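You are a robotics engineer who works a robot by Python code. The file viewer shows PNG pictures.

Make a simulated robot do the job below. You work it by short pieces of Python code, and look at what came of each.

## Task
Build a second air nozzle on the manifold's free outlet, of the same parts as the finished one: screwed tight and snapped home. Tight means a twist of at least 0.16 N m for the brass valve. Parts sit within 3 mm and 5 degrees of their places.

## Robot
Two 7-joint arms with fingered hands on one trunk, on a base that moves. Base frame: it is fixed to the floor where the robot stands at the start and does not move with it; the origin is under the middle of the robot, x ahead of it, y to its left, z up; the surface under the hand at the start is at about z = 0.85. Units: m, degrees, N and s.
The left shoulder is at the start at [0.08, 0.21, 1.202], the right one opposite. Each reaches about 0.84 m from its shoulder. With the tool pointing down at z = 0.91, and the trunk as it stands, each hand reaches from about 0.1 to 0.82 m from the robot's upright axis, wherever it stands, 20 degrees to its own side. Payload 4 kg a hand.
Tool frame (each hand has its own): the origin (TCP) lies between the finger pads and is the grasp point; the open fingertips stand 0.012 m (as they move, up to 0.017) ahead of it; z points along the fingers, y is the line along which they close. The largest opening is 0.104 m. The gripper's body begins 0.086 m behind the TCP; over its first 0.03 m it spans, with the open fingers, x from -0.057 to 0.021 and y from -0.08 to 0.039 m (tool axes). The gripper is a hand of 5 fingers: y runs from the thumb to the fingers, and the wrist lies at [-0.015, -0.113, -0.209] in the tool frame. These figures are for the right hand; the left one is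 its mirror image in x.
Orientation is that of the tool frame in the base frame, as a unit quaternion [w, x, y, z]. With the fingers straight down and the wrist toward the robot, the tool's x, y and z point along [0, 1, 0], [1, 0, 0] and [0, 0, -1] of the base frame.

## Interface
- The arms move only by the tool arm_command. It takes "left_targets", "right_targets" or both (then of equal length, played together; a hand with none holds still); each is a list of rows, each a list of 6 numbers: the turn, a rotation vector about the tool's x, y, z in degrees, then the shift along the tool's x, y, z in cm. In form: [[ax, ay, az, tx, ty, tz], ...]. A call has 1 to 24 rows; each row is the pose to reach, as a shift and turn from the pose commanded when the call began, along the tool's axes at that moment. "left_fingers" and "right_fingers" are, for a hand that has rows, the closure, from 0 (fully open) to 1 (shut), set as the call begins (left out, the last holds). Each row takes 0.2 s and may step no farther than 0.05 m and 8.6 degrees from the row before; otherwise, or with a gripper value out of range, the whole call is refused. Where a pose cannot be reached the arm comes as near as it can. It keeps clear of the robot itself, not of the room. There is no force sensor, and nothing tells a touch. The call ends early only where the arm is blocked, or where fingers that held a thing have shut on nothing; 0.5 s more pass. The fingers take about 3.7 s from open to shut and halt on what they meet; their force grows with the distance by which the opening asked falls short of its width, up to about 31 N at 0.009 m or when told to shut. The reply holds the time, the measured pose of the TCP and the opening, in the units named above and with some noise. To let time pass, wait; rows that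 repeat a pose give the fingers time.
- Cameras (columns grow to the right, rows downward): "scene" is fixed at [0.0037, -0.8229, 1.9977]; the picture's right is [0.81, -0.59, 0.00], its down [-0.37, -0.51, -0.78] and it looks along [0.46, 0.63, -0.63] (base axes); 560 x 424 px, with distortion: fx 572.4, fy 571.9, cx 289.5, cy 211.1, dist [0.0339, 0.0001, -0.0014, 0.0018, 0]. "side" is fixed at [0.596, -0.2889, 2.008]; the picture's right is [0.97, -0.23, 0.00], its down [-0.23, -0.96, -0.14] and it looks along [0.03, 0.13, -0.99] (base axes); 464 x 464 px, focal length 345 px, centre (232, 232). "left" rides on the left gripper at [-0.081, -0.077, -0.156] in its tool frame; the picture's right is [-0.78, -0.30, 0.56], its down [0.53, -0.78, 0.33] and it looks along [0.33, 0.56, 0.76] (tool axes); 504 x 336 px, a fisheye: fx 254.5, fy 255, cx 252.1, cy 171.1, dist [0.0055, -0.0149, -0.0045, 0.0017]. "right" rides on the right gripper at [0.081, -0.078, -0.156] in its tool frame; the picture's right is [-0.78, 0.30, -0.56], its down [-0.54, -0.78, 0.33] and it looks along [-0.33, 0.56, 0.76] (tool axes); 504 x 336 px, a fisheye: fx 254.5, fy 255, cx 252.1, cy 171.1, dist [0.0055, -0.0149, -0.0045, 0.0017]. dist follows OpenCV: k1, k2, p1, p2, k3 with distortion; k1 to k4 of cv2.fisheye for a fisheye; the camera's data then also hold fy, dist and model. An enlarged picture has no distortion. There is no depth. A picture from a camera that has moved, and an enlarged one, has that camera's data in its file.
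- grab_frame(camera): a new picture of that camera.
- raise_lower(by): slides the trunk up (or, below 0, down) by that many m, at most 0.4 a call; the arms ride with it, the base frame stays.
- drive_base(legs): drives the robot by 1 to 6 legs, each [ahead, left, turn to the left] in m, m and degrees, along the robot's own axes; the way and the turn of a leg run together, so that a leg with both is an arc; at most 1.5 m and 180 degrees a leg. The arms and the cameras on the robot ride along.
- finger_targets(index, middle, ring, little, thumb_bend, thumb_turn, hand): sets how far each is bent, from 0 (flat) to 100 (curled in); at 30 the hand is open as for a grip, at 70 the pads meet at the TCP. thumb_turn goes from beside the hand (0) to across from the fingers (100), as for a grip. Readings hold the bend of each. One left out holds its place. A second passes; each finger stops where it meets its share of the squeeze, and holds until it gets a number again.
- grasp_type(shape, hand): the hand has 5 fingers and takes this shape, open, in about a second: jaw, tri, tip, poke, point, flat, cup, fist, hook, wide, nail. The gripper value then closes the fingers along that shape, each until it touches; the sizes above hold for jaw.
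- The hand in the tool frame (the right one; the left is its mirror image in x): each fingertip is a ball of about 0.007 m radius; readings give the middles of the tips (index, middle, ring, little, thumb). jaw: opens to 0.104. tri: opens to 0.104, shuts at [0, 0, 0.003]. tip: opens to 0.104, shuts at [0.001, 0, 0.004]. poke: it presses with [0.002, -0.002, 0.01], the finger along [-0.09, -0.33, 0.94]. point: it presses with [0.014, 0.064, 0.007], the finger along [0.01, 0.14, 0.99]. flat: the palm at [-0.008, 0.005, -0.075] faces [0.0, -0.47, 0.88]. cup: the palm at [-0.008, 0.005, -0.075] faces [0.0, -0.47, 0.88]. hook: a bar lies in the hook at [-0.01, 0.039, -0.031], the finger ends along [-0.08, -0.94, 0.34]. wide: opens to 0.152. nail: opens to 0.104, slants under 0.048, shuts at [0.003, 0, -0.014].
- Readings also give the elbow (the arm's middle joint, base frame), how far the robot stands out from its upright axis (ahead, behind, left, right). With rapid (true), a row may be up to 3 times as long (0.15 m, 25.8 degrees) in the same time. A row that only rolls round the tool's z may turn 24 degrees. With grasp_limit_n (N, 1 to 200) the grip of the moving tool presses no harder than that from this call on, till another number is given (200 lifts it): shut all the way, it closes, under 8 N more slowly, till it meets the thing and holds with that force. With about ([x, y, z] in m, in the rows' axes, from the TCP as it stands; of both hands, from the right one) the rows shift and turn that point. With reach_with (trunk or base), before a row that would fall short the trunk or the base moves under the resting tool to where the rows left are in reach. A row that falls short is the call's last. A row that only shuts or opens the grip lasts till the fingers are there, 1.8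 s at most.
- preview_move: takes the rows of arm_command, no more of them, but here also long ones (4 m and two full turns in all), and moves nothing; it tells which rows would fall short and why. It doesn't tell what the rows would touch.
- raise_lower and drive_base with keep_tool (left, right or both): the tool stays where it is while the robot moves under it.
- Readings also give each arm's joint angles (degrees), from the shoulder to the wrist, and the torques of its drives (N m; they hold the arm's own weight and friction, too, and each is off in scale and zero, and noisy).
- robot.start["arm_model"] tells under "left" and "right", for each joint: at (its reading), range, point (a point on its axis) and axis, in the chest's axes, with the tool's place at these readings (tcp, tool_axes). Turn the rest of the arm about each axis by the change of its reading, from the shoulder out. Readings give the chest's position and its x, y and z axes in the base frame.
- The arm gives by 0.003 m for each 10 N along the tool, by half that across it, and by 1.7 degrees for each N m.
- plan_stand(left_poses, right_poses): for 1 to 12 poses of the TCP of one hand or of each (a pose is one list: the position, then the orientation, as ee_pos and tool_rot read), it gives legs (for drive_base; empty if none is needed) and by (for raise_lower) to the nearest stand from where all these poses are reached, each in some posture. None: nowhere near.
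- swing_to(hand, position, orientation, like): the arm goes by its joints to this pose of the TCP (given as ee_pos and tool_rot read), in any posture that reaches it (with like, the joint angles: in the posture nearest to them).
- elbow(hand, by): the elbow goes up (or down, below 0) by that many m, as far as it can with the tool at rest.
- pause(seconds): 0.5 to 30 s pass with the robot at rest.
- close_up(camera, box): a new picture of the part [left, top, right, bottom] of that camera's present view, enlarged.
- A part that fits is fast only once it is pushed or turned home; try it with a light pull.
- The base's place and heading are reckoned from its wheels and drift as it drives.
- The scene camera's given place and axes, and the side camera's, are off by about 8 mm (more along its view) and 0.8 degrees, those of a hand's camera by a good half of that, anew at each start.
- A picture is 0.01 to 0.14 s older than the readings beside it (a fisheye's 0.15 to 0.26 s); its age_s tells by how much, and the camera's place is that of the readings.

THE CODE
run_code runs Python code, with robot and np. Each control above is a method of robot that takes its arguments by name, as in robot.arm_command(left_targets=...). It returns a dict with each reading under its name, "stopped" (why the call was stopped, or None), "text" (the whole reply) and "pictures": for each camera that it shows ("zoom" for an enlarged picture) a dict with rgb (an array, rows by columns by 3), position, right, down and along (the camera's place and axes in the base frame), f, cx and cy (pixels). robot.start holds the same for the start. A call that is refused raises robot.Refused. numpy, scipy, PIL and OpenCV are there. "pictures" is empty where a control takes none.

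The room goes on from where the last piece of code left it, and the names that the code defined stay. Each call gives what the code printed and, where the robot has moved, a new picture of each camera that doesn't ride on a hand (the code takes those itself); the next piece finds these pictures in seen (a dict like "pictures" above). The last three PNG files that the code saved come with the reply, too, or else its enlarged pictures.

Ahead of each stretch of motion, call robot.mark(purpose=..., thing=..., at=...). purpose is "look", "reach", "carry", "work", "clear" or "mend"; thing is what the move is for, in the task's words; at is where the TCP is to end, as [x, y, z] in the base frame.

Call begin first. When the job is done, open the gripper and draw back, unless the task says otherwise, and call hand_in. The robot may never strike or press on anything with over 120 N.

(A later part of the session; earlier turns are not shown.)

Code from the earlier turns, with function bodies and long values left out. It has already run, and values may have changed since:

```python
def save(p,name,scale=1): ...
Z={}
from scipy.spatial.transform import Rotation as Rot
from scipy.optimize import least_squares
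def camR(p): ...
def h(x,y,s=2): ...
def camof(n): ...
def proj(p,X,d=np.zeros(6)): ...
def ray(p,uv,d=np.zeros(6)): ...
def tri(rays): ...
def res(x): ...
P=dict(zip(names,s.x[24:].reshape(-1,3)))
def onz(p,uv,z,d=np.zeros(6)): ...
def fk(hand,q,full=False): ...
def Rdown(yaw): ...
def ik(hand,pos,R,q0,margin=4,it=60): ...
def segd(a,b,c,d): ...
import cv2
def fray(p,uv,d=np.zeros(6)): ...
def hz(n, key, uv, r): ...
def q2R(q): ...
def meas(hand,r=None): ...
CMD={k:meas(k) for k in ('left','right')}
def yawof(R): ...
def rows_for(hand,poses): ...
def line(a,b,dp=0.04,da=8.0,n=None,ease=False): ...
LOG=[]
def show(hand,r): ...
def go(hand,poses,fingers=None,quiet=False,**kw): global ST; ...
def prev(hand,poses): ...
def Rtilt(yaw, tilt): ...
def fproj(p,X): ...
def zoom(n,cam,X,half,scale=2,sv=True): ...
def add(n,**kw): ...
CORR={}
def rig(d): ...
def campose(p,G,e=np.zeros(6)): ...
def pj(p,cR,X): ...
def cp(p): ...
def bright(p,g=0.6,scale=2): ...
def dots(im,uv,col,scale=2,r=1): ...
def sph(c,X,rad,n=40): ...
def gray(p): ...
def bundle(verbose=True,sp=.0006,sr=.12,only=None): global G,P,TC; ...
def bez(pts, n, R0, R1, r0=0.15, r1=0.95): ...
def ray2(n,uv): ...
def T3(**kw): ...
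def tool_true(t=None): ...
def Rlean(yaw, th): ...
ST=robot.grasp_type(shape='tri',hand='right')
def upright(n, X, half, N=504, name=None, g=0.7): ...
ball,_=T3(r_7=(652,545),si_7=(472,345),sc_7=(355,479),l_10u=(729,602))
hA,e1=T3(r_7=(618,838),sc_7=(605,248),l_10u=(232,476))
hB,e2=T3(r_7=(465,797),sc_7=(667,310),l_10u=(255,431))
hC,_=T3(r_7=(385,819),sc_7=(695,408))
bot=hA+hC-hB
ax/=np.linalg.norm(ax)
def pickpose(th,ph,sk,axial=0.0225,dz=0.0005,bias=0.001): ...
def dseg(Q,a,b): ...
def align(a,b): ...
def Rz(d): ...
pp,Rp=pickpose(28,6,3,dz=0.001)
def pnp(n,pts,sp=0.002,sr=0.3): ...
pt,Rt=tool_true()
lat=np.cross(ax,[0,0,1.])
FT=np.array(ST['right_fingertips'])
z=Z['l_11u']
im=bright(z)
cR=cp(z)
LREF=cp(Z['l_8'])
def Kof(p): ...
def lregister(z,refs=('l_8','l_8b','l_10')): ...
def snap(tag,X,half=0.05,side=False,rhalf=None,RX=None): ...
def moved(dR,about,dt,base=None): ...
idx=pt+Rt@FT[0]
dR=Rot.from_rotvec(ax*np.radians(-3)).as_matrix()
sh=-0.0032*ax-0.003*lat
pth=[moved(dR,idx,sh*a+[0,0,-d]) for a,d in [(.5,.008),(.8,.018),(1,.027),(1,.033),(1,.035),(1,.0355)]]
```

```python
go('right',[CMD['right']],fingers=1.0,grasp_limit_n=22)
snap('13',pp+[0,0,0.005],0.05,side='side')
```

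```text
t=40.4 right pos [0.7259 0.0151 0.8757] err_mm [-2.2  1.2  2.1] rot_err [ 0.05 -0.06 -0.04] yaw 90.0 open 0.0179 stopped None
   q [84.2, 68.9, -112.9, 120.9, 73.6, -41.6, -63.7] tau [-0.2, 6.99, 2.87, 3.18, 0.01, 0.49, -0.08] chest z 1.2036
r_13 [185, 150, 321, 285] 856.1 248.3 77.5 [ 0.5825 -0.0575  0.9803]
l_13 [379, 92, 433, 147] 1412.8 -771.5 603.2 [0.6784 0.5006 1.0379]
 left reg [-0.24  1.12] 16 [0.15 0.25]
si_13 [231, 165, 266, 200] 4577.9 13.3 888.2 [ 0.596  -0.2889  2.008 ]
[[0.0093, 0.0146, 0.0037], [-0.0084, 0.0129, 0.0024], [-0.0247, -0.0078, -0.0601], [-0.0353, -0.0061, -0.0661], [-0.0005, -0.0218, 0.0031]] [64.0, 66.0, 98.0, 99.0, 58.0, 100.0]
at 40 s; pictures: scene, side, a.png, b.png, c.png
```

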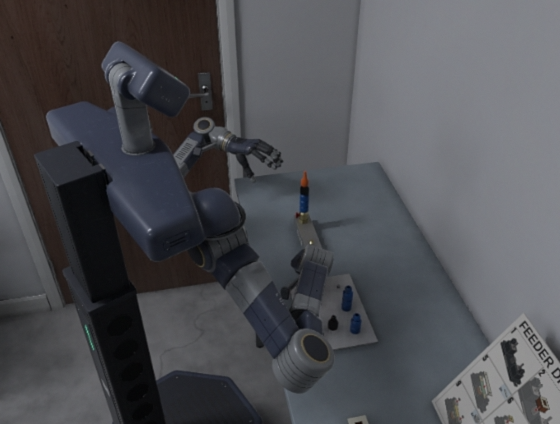

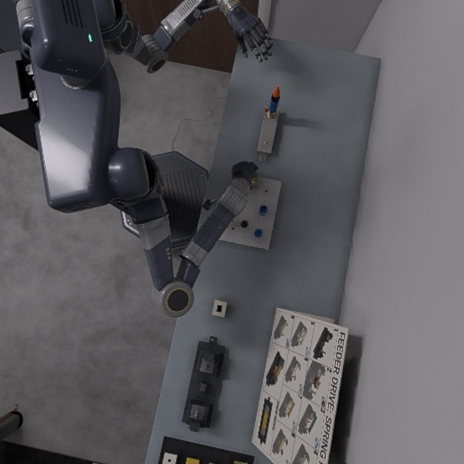

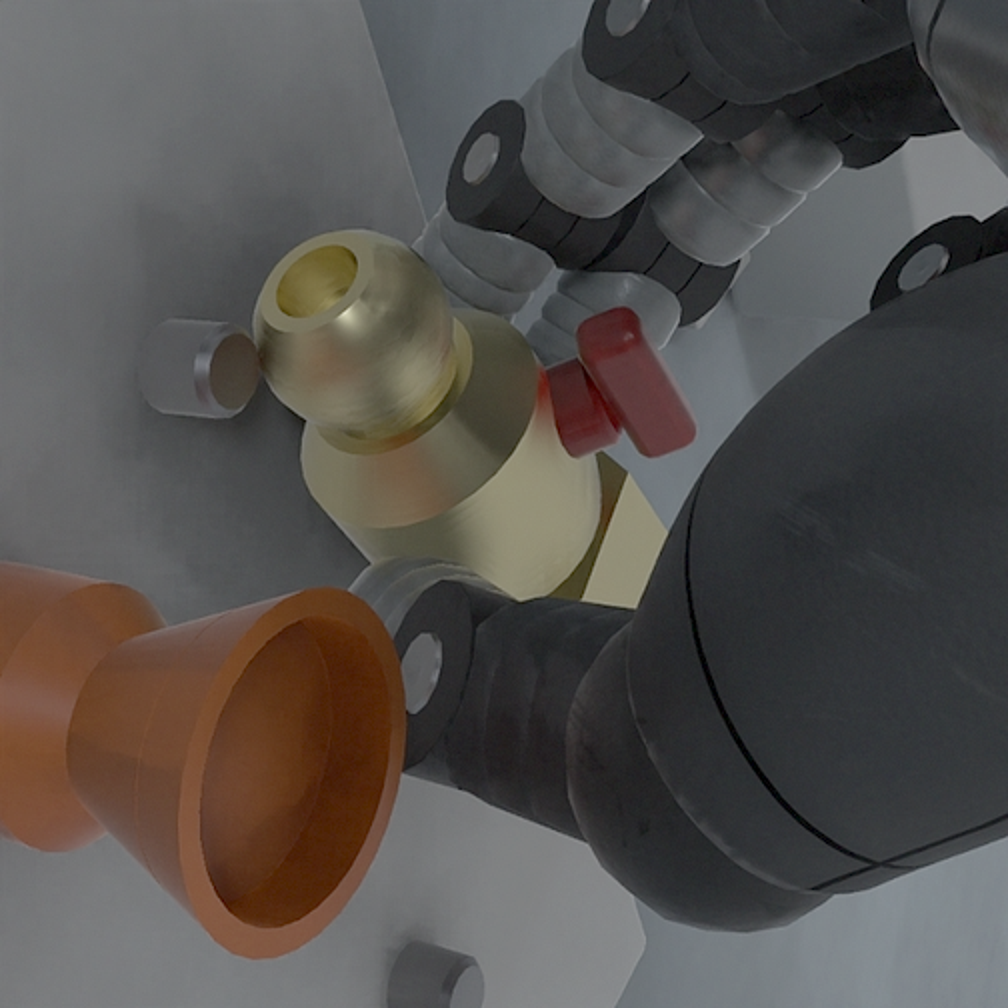

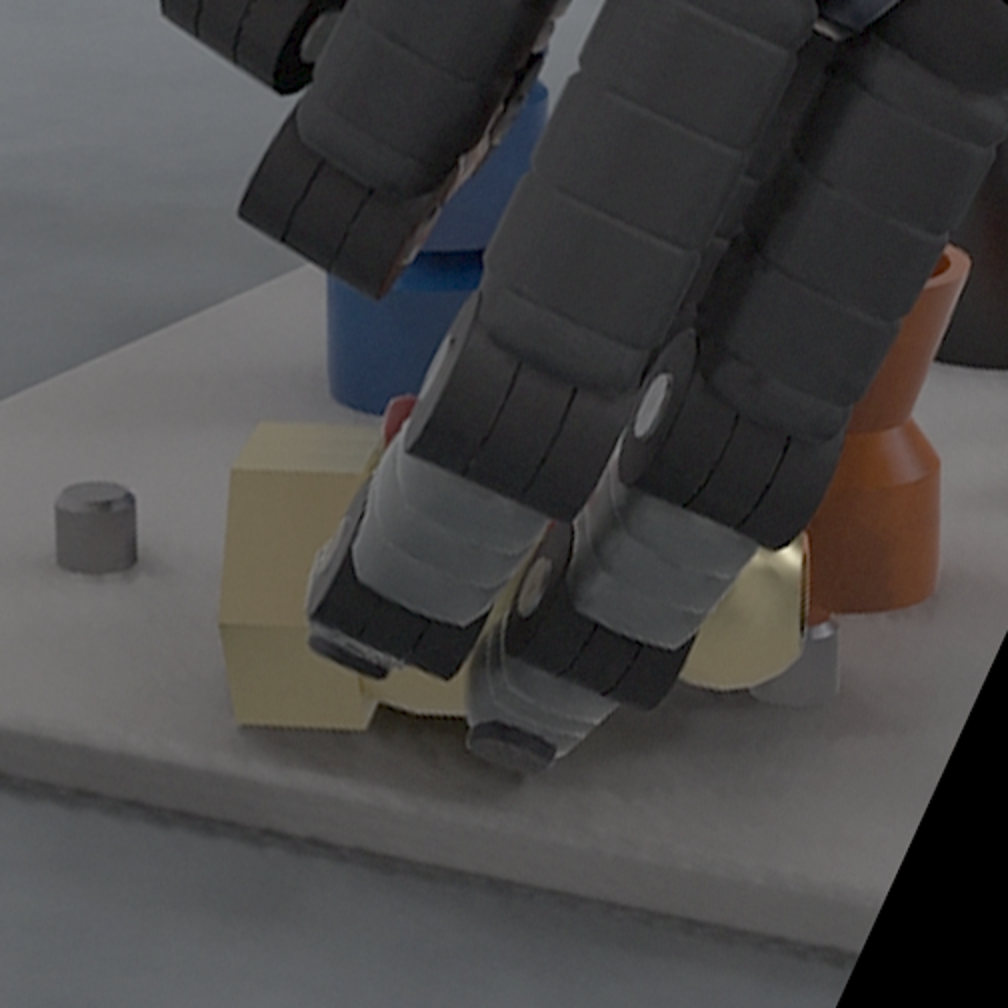

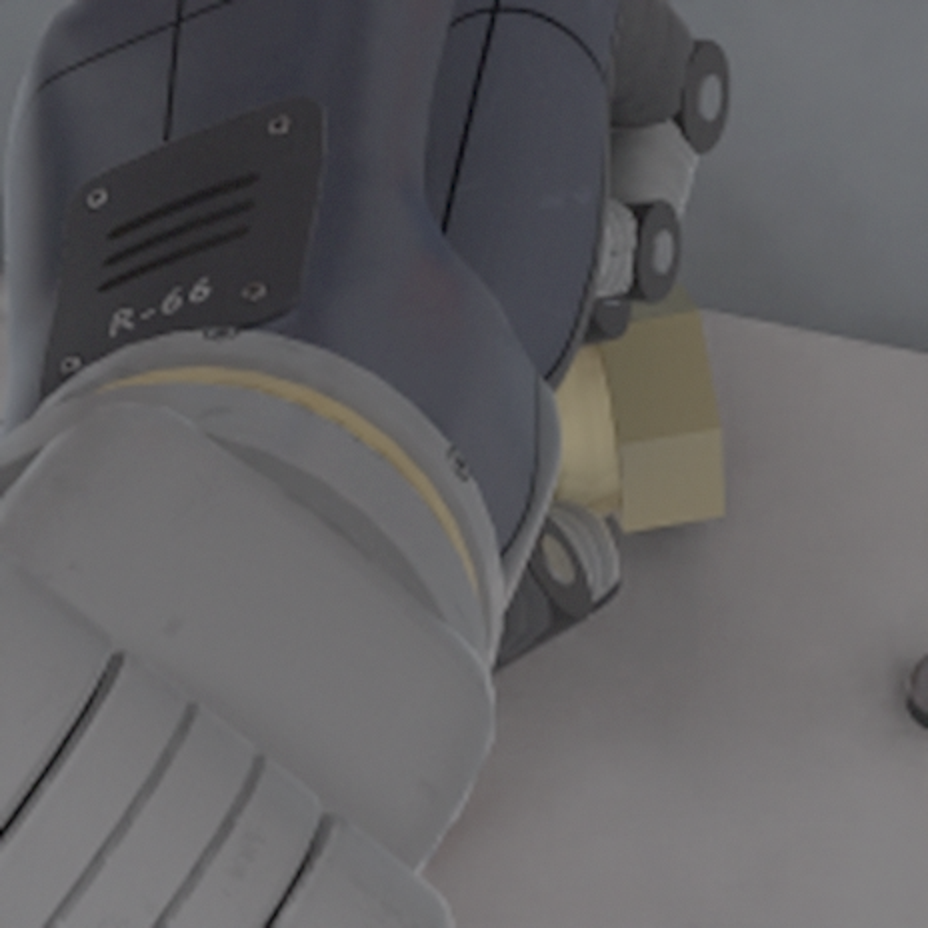

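```python
pc,Rc=CMD['right']
go('right',[(pc+np.array([0.1,0.15,1])*d,Rc) for d in (0.004,0.010,0.014,0.015)])
snap('14',pp+[0.0015,0.002,0.02],0.05,side='side')
```

```text
t=41.7 right pos [0.7274 0.0165 0.8889] err_mm [-2.2  0.3  0.3] rot_err [-0.06  0.19 -0.07] yaw 90.0 open 0.0163 stopped None
   q [82.9, 70.8, -110.5, 122.2, 74.6, -42.8, -61.3] tau [-0.9, 6.46, 4.61, 4.0, 0.23, 1.18, -0.1] chest z 1.204
r_14 [186, 150, 321, 285] 862.9 246.2 76.1 [ 0.5839 -0.0557  0.9952]
l_14 [374, 86, 429, 141] 1406.7 -734.1 639.1 [0.6786 0.5004 1.038 ]
 left reg [0.13 0.18] 18 [0.16 0.22]
si_14 [231, 163, 267, 198] 4450.7 12.9 895.8 [ 0.596  -0.2889  2.008 ]
[[0.0089, 0.0148, 0.0037], [-0.0088, 0.0135, 0.0046], [-0.0248, -0.0043, -0.0653], [-0.037, -0.0049, -0.0713], [-0.0005, -0.0218, 0.0031]] [65.0, 66.0, 100.0, 100.0, 58.0, 100.0]
at 42 s; pictures: scene, side, a.png, b.png, c.png
```

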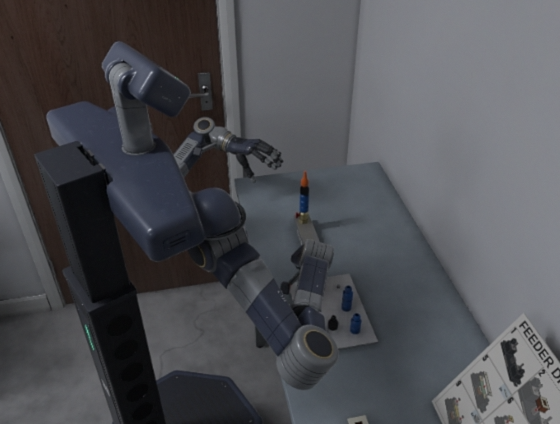

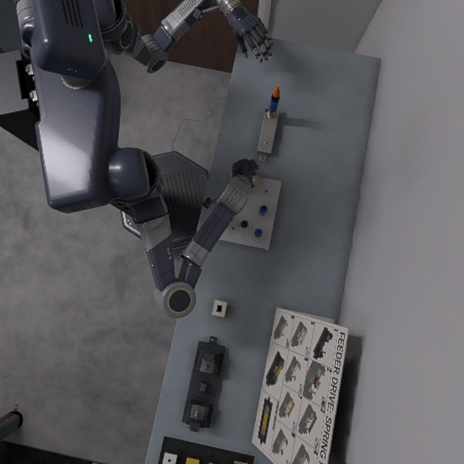

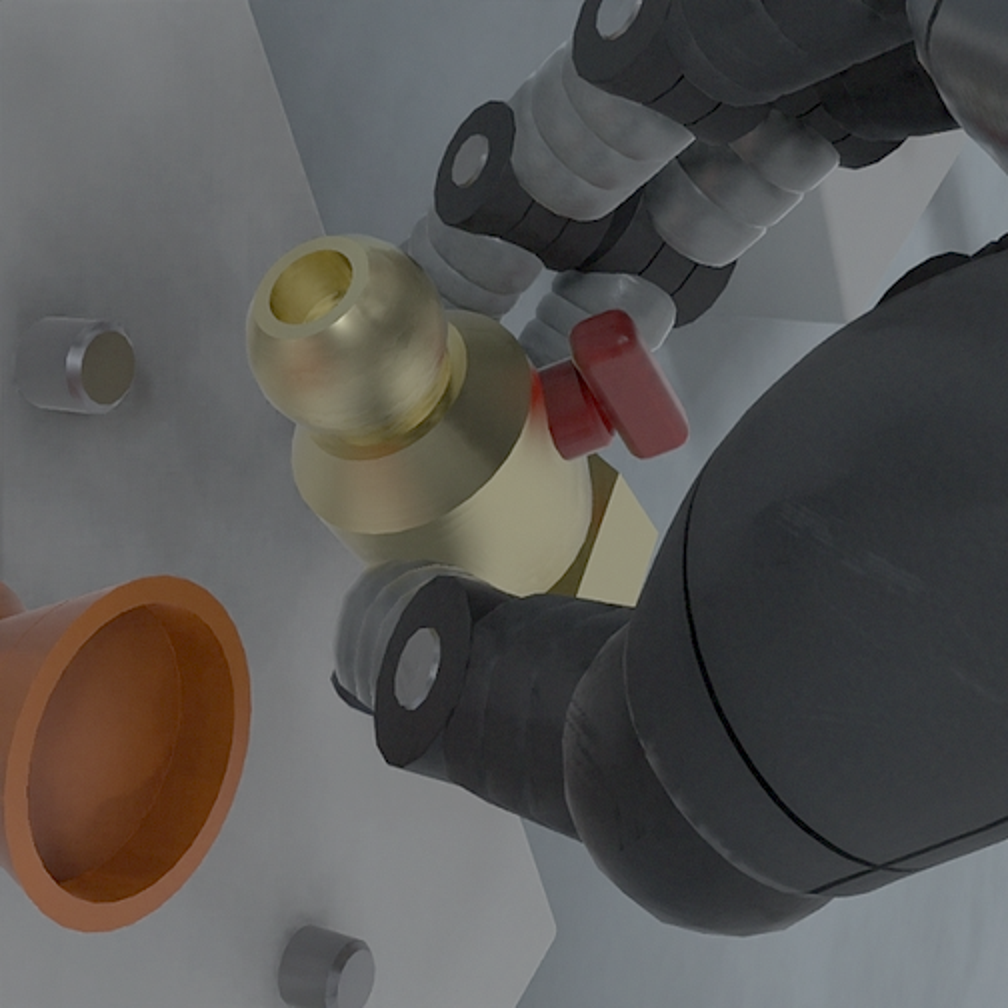

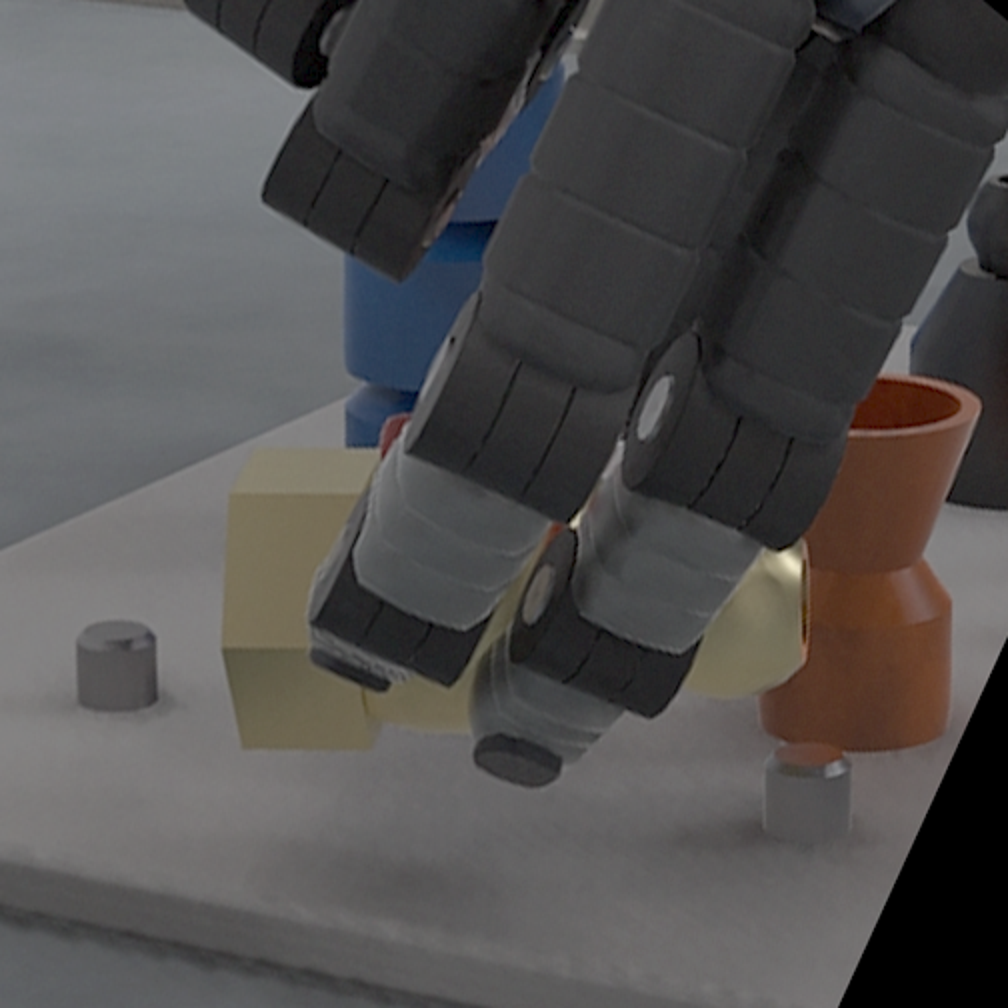

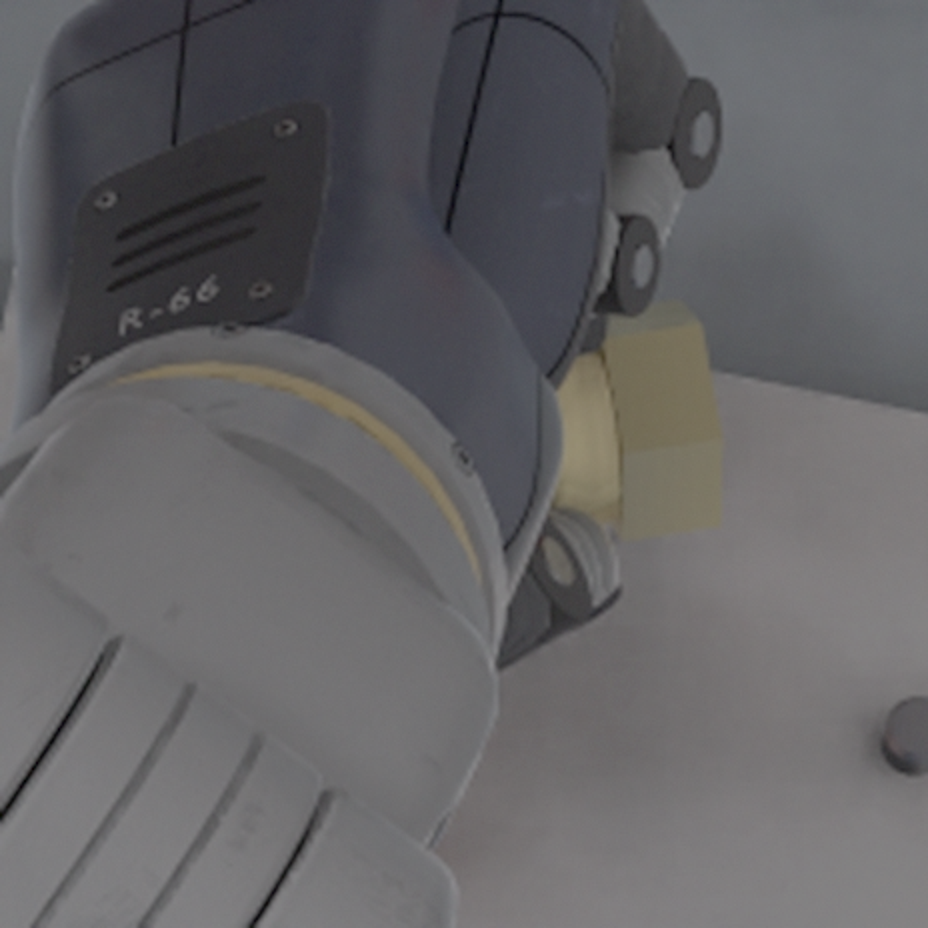

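```python
pnp('r_14',[(P['peg4'],(107,369)),(P['funnel'],(127,752)),(P['peg'],(357,979)),(P['tpp'],(556,935))])
pt,Rt=tool_true()
A,e=T3(r_14=(657,530),l_14u=(231,493),si_14=(702,323));print(A,e)
B,e=T3(l_14u=(255,448),si_14=(722,439));print(B,e)
Dd,e=T3(l_14u=(221,647),si_14=(682,301));print(Dd,e)
bl,e=T3(r_14=(347,333),l_14u=(730,601));print(bl,e)
bt=B+Dd-A;a_w=(bl-bt);print(np.linalg.norm(a_w));a_w/=np.linalg.norm(a_w);print(a_w)
a_t=Rt.T@a_w;b_t=Rt.T@(bl-a_w*0.0483-pt);print(a_t,b_t)
pc,Rc=CMD['right']
Rf=Rz(-32)@align(Rc@a_t,np.array([0,0,1.]))@Rc
place=np.array([0.801,-0.025,0.857]);pf=place-Rf@b_t;print(pf,'wrist',pf+Rf@[-.015,-.113,-.209],'little',pf+Rf@[-.045,0.0,-.042])
pth=bez([pc,pc+[0.01,0.003,0.04],pf+[-0.005,0,0.07],pf+[0,0,0.018]],18,Rc,Rf,r0=0.08,r1=0.9)
prev('right',pth+[(pf,Rf)])
robot.mark(purpose="mend",thing="brass valve",at=[float(v) for v in pf])
go('right',pth)
print(ST['right_elbow'])
snap('15',place+[0,0,0.035],0.07,side='side',rhalf=0.05,RX=pf+[0,0,0.018])
```

```text
pnp [-0.89 -0.37 -0.43] [-0.9   0.42  0.28] rms 1.84
[0.7533 0.0192 0.8965] [0.8, 0.4, 0.7]
[0.7529 0.003  0.897 ] [0.1, 0.1]
[0.7537 0.0259 0.8831] [0.1, 0.1]
[0.7039 0.0133 0.8851] [0.2, 0.2]
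0.049492168439350795
[-0.9968  0.0732  0.0312]
[ 0.8694  0.0754 -0.4884] [-0.0203 -0.0061  0.0164]
[ 0.8069 -0.0239  0.8831] wrist [ 0.8999 -0.2278  0.9636] little [ 0.8567 -0.0549  0.8645]
every row is in reach
right fingertips at the last pose, as now bent (base frame): [[0.807, -0.008, 0.89], [0.814, -0.013, 0.876], [0.861, -0.066, 0.894], [0.87, -0.072, 0.886], [0.792, -0.04, 0.88]]
t=46.4 right pos [ 0.805  -0.0234  0.9021] err_mm [-1.9  0.5  1. ] rot_err [ 0.01 -0.21  0.06] yaw 56.8 open 0.0156 stopped None
   q [42.7, 66.2, -91.0, 35.2, 140.3, -100.1, -48.2] tau [-1.14, 13.87, 4.19, 2.17, 1.34, -0.57, -0.1] chest z 1.2031
[0.6122, -0.223, 1.0842]
r_15 [186, 153, 318, 284] 885.6 252.3 68.7 [ 0.8383 -0.15    1.0439]
l_15 [337, 90, 407, 160] 1321.2 -457.9 533.1 [0.6787 0.5003 1.0379]
 left reg [-0.34  0.05] 31 [0.27 0.19]
si_15 [256, 169, 291, 205] 4450.7 -302.9 812.0 [ 0.596  -0.2889  2.008 ]
[[0.01, 0.0133, 0.004], [-0.0088, 0.0135, 0.0046], [-0.0248, -0.0043, -0.0653], [-0.037, -0.0049, -0.0713], [0.0013, -0.022, 0.0033]] [64.0, 66.0, 100.0, 100.0, 58.0, 100.0]
at 46 s; pictures: scene, side, a.png, b.png, c.png
```

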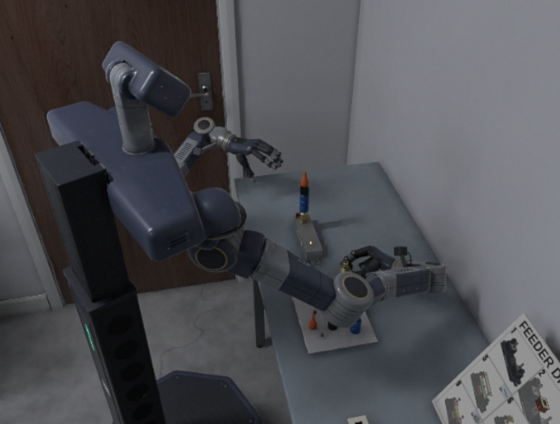

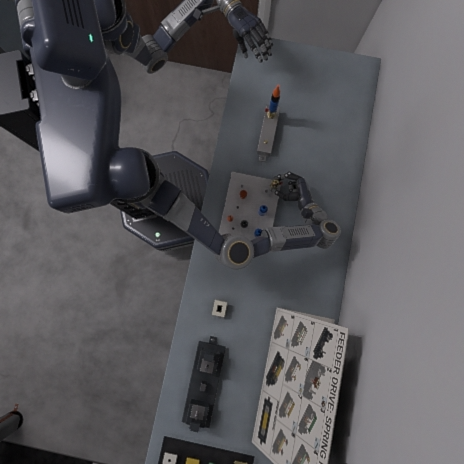

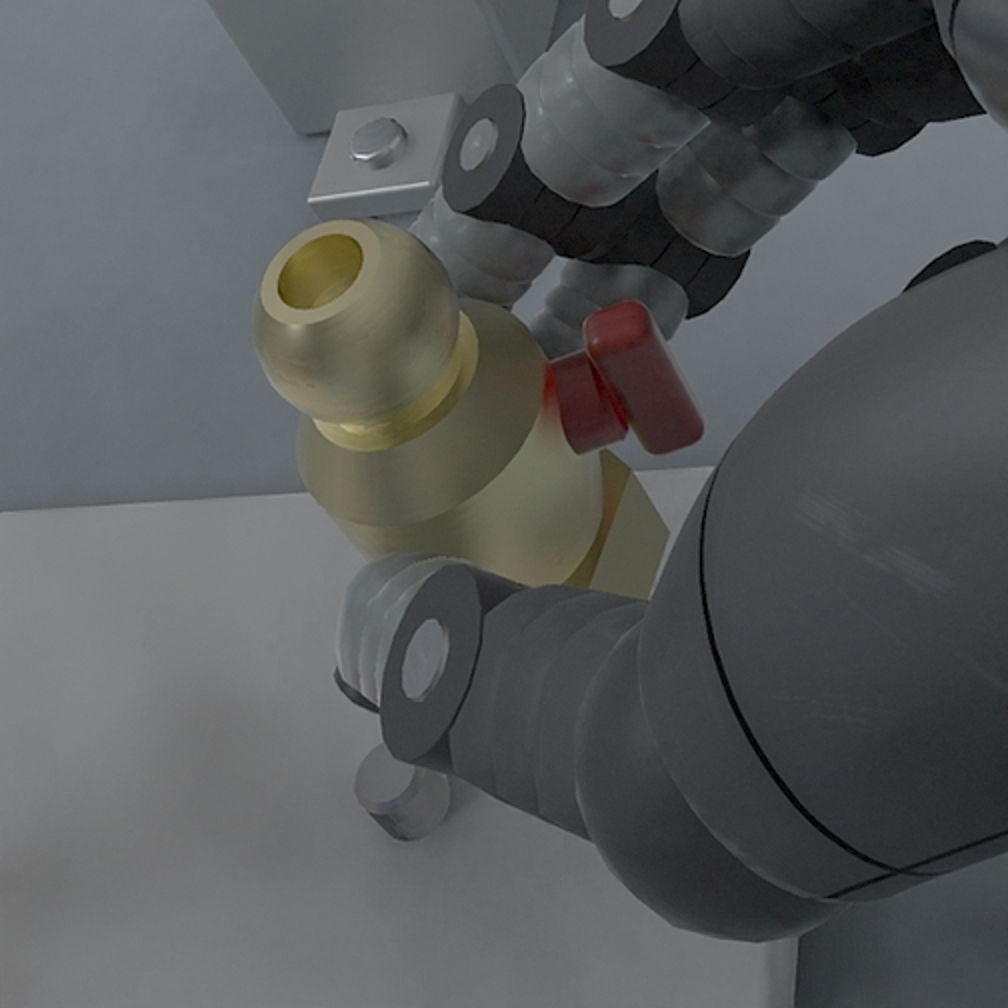

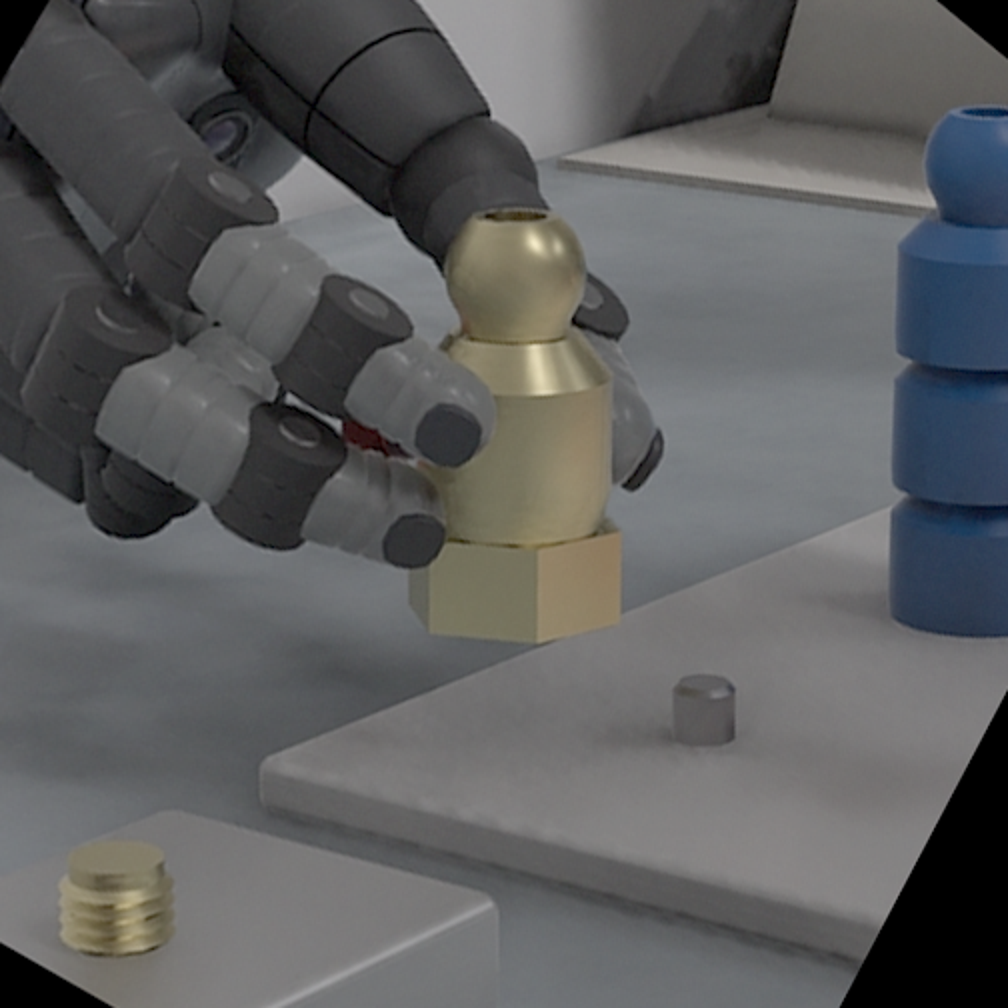

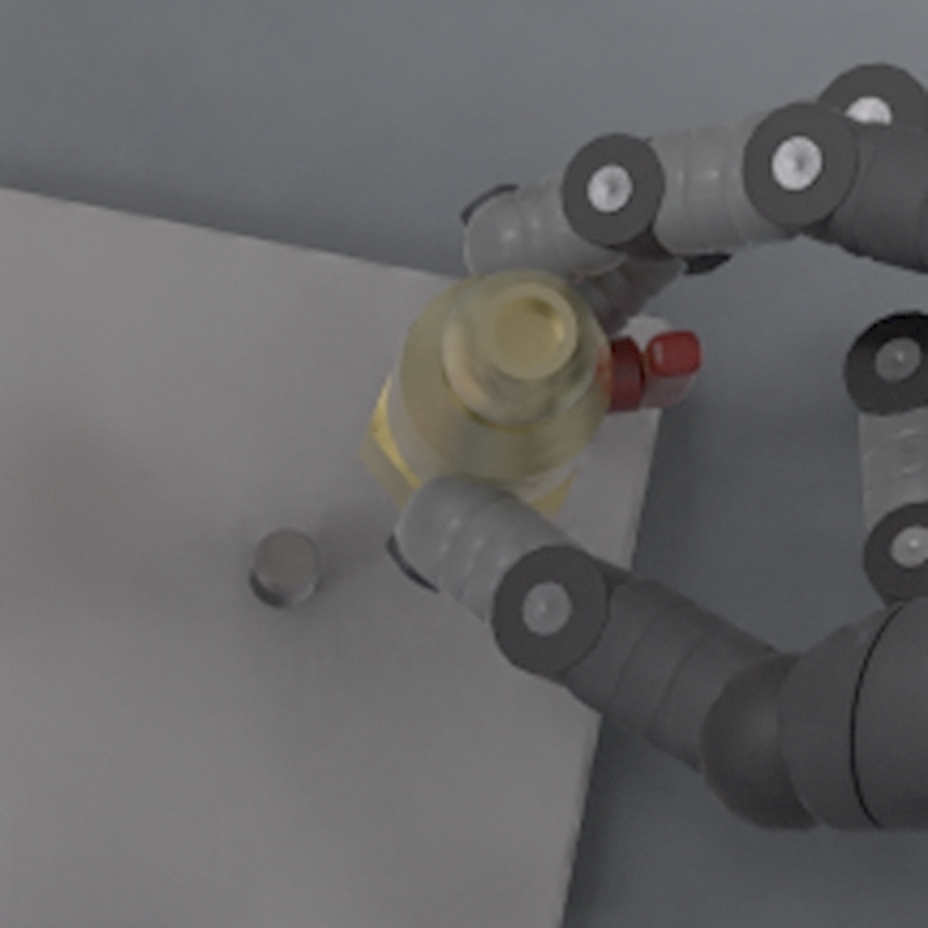

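```python
top,e=T3(l_15u=(515,214),si_15=(530,331));print(top,e,P['valve'])
dz=top[2]-0.9137;pc,Rc=CMD['right']
go('right',[(pc-[0,0,dz*a],Rc) for a in (0.3,0.6,0.8,0.93,1.0,1.03)])
z=zoom('l_16','left',place+[0,0,0.03],0.06,sv=False);lregister(z);upright('l_16',place+[0,0,0.03],0.055,name='c.png',g=0.6);
```

```text
[ 0.7995 -0.0258  0.9327] [0.1, 0.1] [ 0.7517 -0.0322  0.914 ]
t=47.8 right pos [ 0.8064 -0.024   0.8825] err_mm [-0.5 -0.1  1. ] rot_err [ 0.01 -0.21  0.06] yaw 56.8 open 0.0156 stopped None
   q [40.4, 64.5, -90.5, 30.5, 139.3, -101.0, -51.2] tau [-0.94, 13.39, 3.45, 2.25, 0.94, -0.55, -0.2] chest z 1.2032
l_16 [346, 100, 400, 155] 1730.4 -670.1 590.3 [0.6786 0.5005 1.0379]
 left reg [0.05 0.25] 13 [0.17 0.19]
at 48 s; pictures: scene, side, c.png
```

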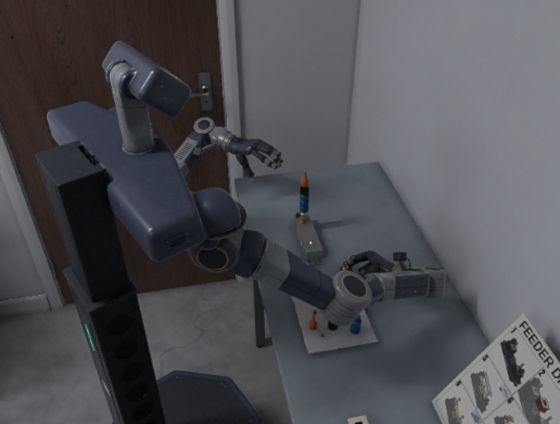

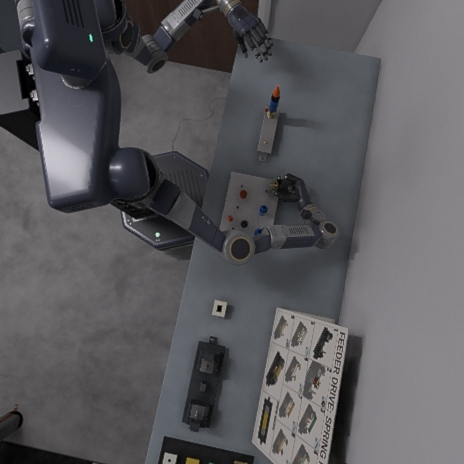

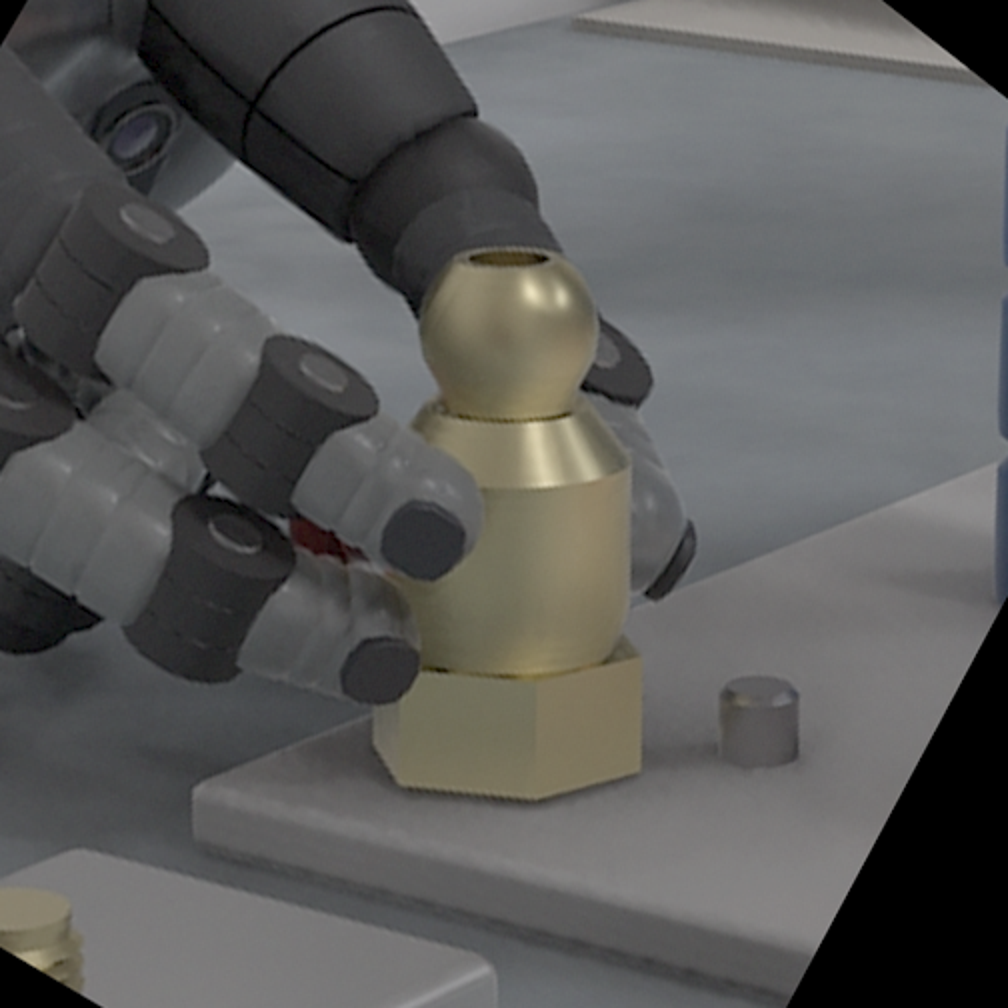

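```python
go('right',[CMD['right']],fingers=0.56)
snap('17',place+[0,0,0.03],0.055,side='side',rhalf=0.055,RX=pf)
```

```text
t=49.3 right pos [ 0.8064 -0.0242  0.8823] err_mm [-0.5 -0.3  0.8] rot_err [ 0.01 -0.21  0.06] yaw 56.8 open 0.0461 stopped None
   q [40.4, 64.5, -90.5, 30.4, 139.3, -101.1, -51.2] tau [-0.97, 13.36, 3.31, 2.46, 1.08, -0.45, -0.16] chest z 1.2031
r_17 [176, 145, 322, 291] 787.8 263.4 86.3 [ 0.8398 -0.15    1.0242]
l_17 [345, 100, 400, 155] 1703.3 -651.7 585.0 [0.6786 0.5004 1.0379]
 left reg [0.47 0.64] 13 [0.25 0.29]
si_17 [255, 170, 291, 205] 4450.7 -296.4 805.6 [ 0.596  -0.2889  2.008 ]
[[0.0092, 0.0301, 0.0038], [-0.0086, 0.03, 0.0041], [-0.0257, -0.0059, -0.0566], [-0.037, -0.008, -0.0643], [0.0001, -0.0312, 0.004]] [53.0, 53.0, 96.0, 98.0, 52.0, 100.0]
at 49 s; pictures: scene, side, a.png, b.png, c.png
```

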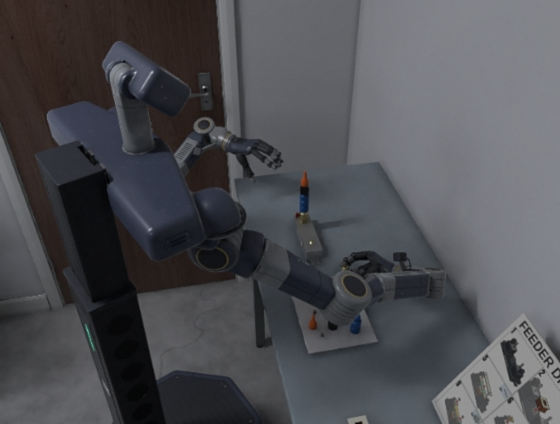

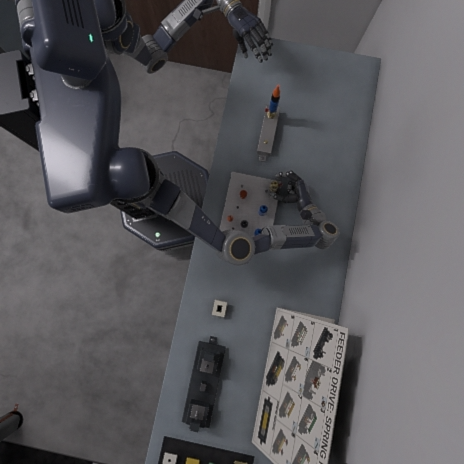

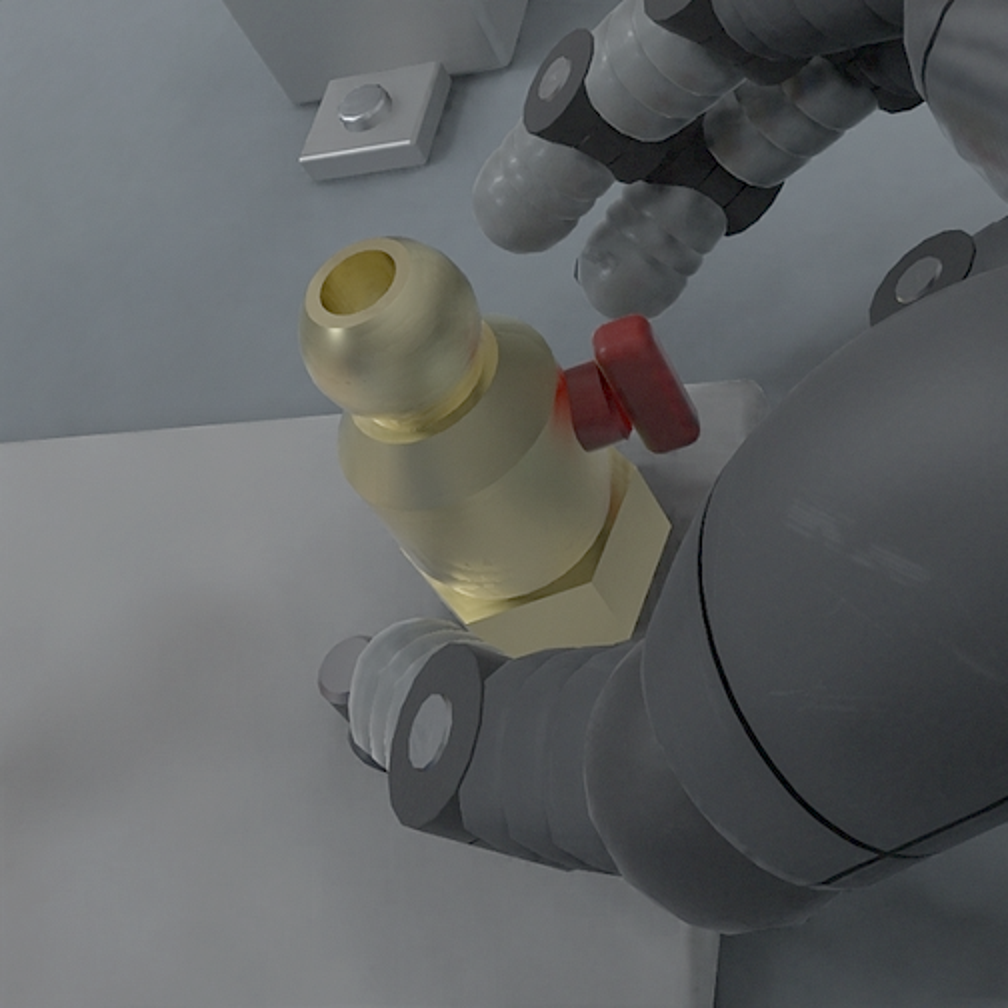

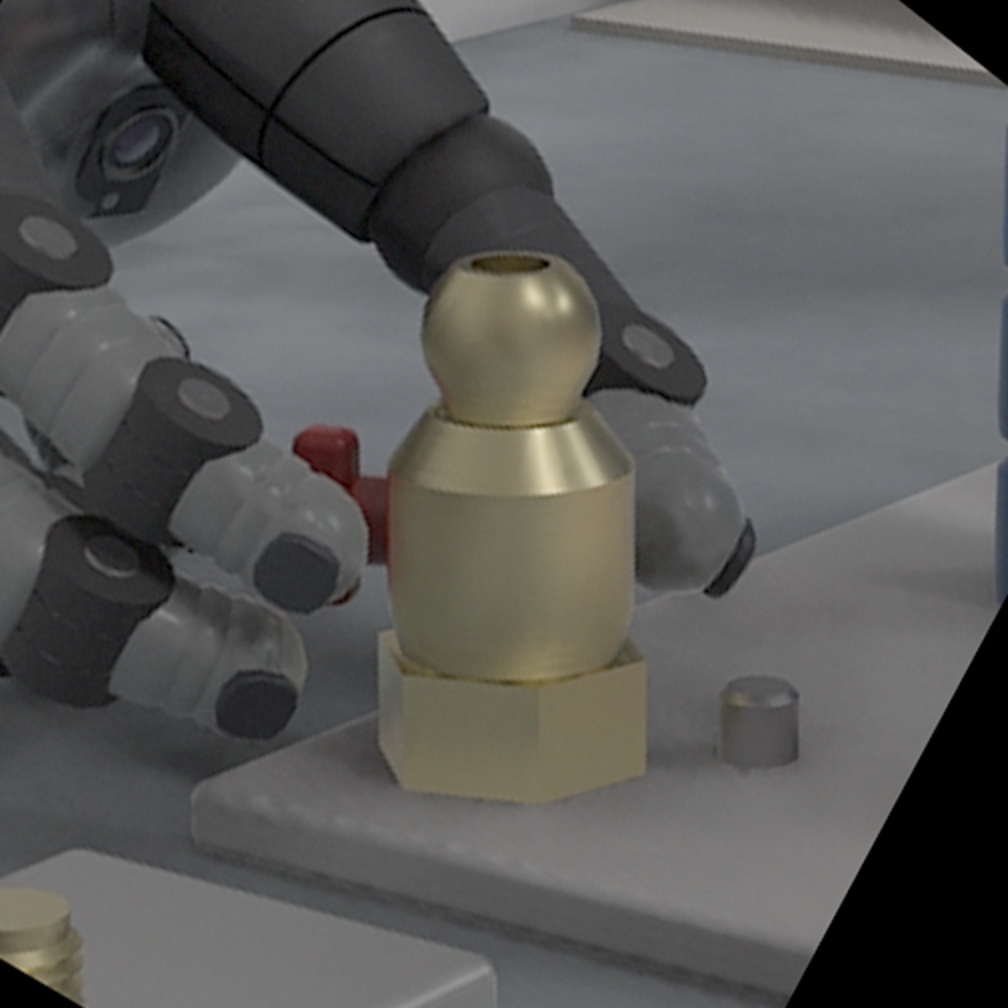

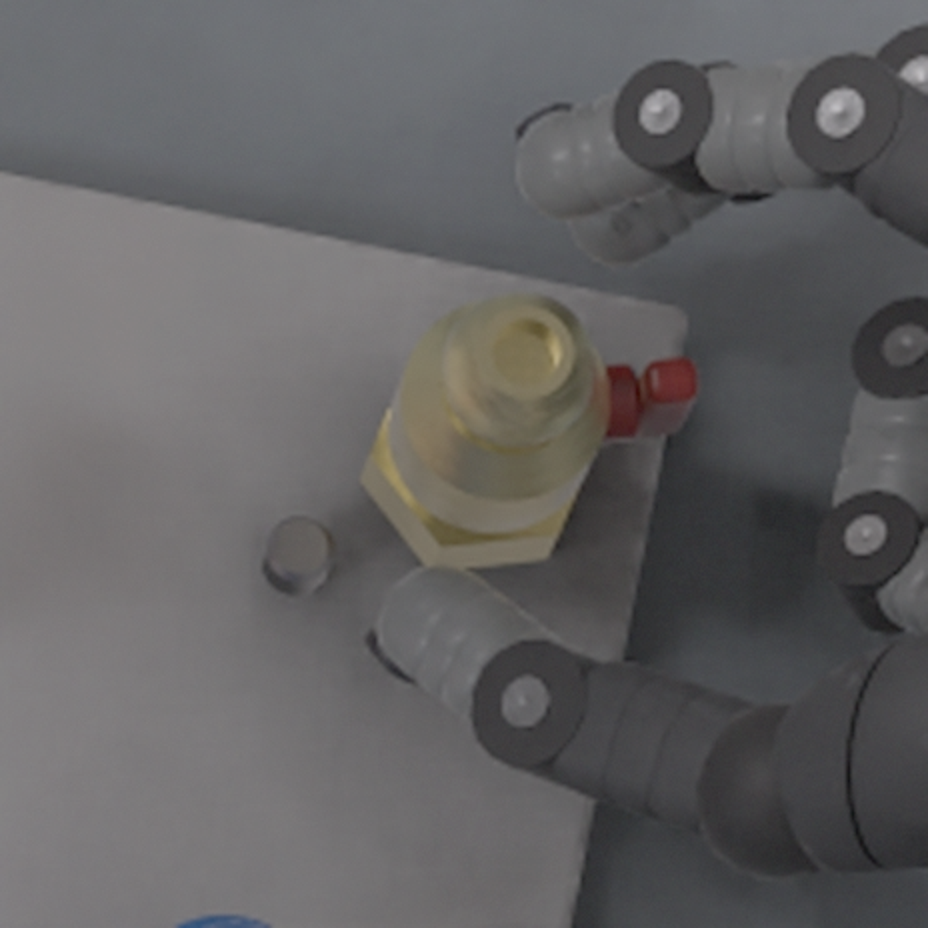

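```python
errs=np.array([np.array(r['right_ee_pos'])-c[0] for hd,c,r in LOG if hd=='right']);off=errs.mean(0);print(off,errs.std(0))
CMD['right']=(CMD['right'][0]+off,CMD['right'][1])
V2,e=T3(l_17u=(511,263),si_17=(528,355));print(V2,e,T3(l_17u=(511,263),si_17=(528,355),r_17=(358,282)))
hd_,e=T3(l_17u=(326,432),si_17=(671,377));azh=np.degrees(np.arctan2(*(hd_-V2)[[1,0]]));print(hd_,azh)
Rg=Rdown(86);pg=np.r_[V2[:2],V2[2]-0.0295]
robot.mark(purpose="reach",thing="brass valve",at=[float(v) for v in pg])
pth=line(CMD['right'],(pg,Rg),ease=True);print(len(pth))
go('right',pth)
snap('18',V2-[0,0,0.025],0.055,side='side',rhalf=0.055,RX=pg)
```

```text
[-0.0015  0.0005  0.0008] [0.0007 0.0005 0.0007]
[ 0.8001 -0.0254  0.9138] [0.2, 0.2] (array([ 0.8001, -0.0245,  0.9147]), [0.7, 1.1, 1.4])
[ 0.8212 -0.0272  0.8933] -4.946403913661425
11
t=51.8 right pos [ 0.8009 -0.0244  0.8839] err_mm [ 0.8  1.  -0.4] rot_err [-0.    0.   -0.36] yaw 85.6 open 0.0461 stopped None
   q [61.6, 75.0, -96.1, 85.6, 109.9, -66.5, -69.4] tau [-0.8, 9.65, 5.4, 1.99, 0.66, 0.53, -0.12] chest z 1.2029
r_18 [175, 145, 320, 291] 793.0 268.8 85.2 [ 0.7147 -0.0958  1.0422]
l_18 [345, 99, 400, 154] 1700.3 -650.6 592.3 [0.6786 0.5004 1.0379]
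 left reg [-0.71  1.55] 16 [0.26 0.24]
si_18 [255, 170, 291, 205] 4450.7 -296.4 805.6 [ 0.596  -0.2889  2.008 ]
[[0.0092, 0.0301, 0.0038], [-0.0086, 0.03, 0.0041], [-0.0255, -0.0067, -0.0552], [-0.0361, -0.0085, -0.0621], [0.0001, -0.0312, 0.004]] [53.0, 53.0, 95.0, 96.0, 52.0, 100.0]
at 52 s; pictures: scene, side, a.png, b.png, c.png
```

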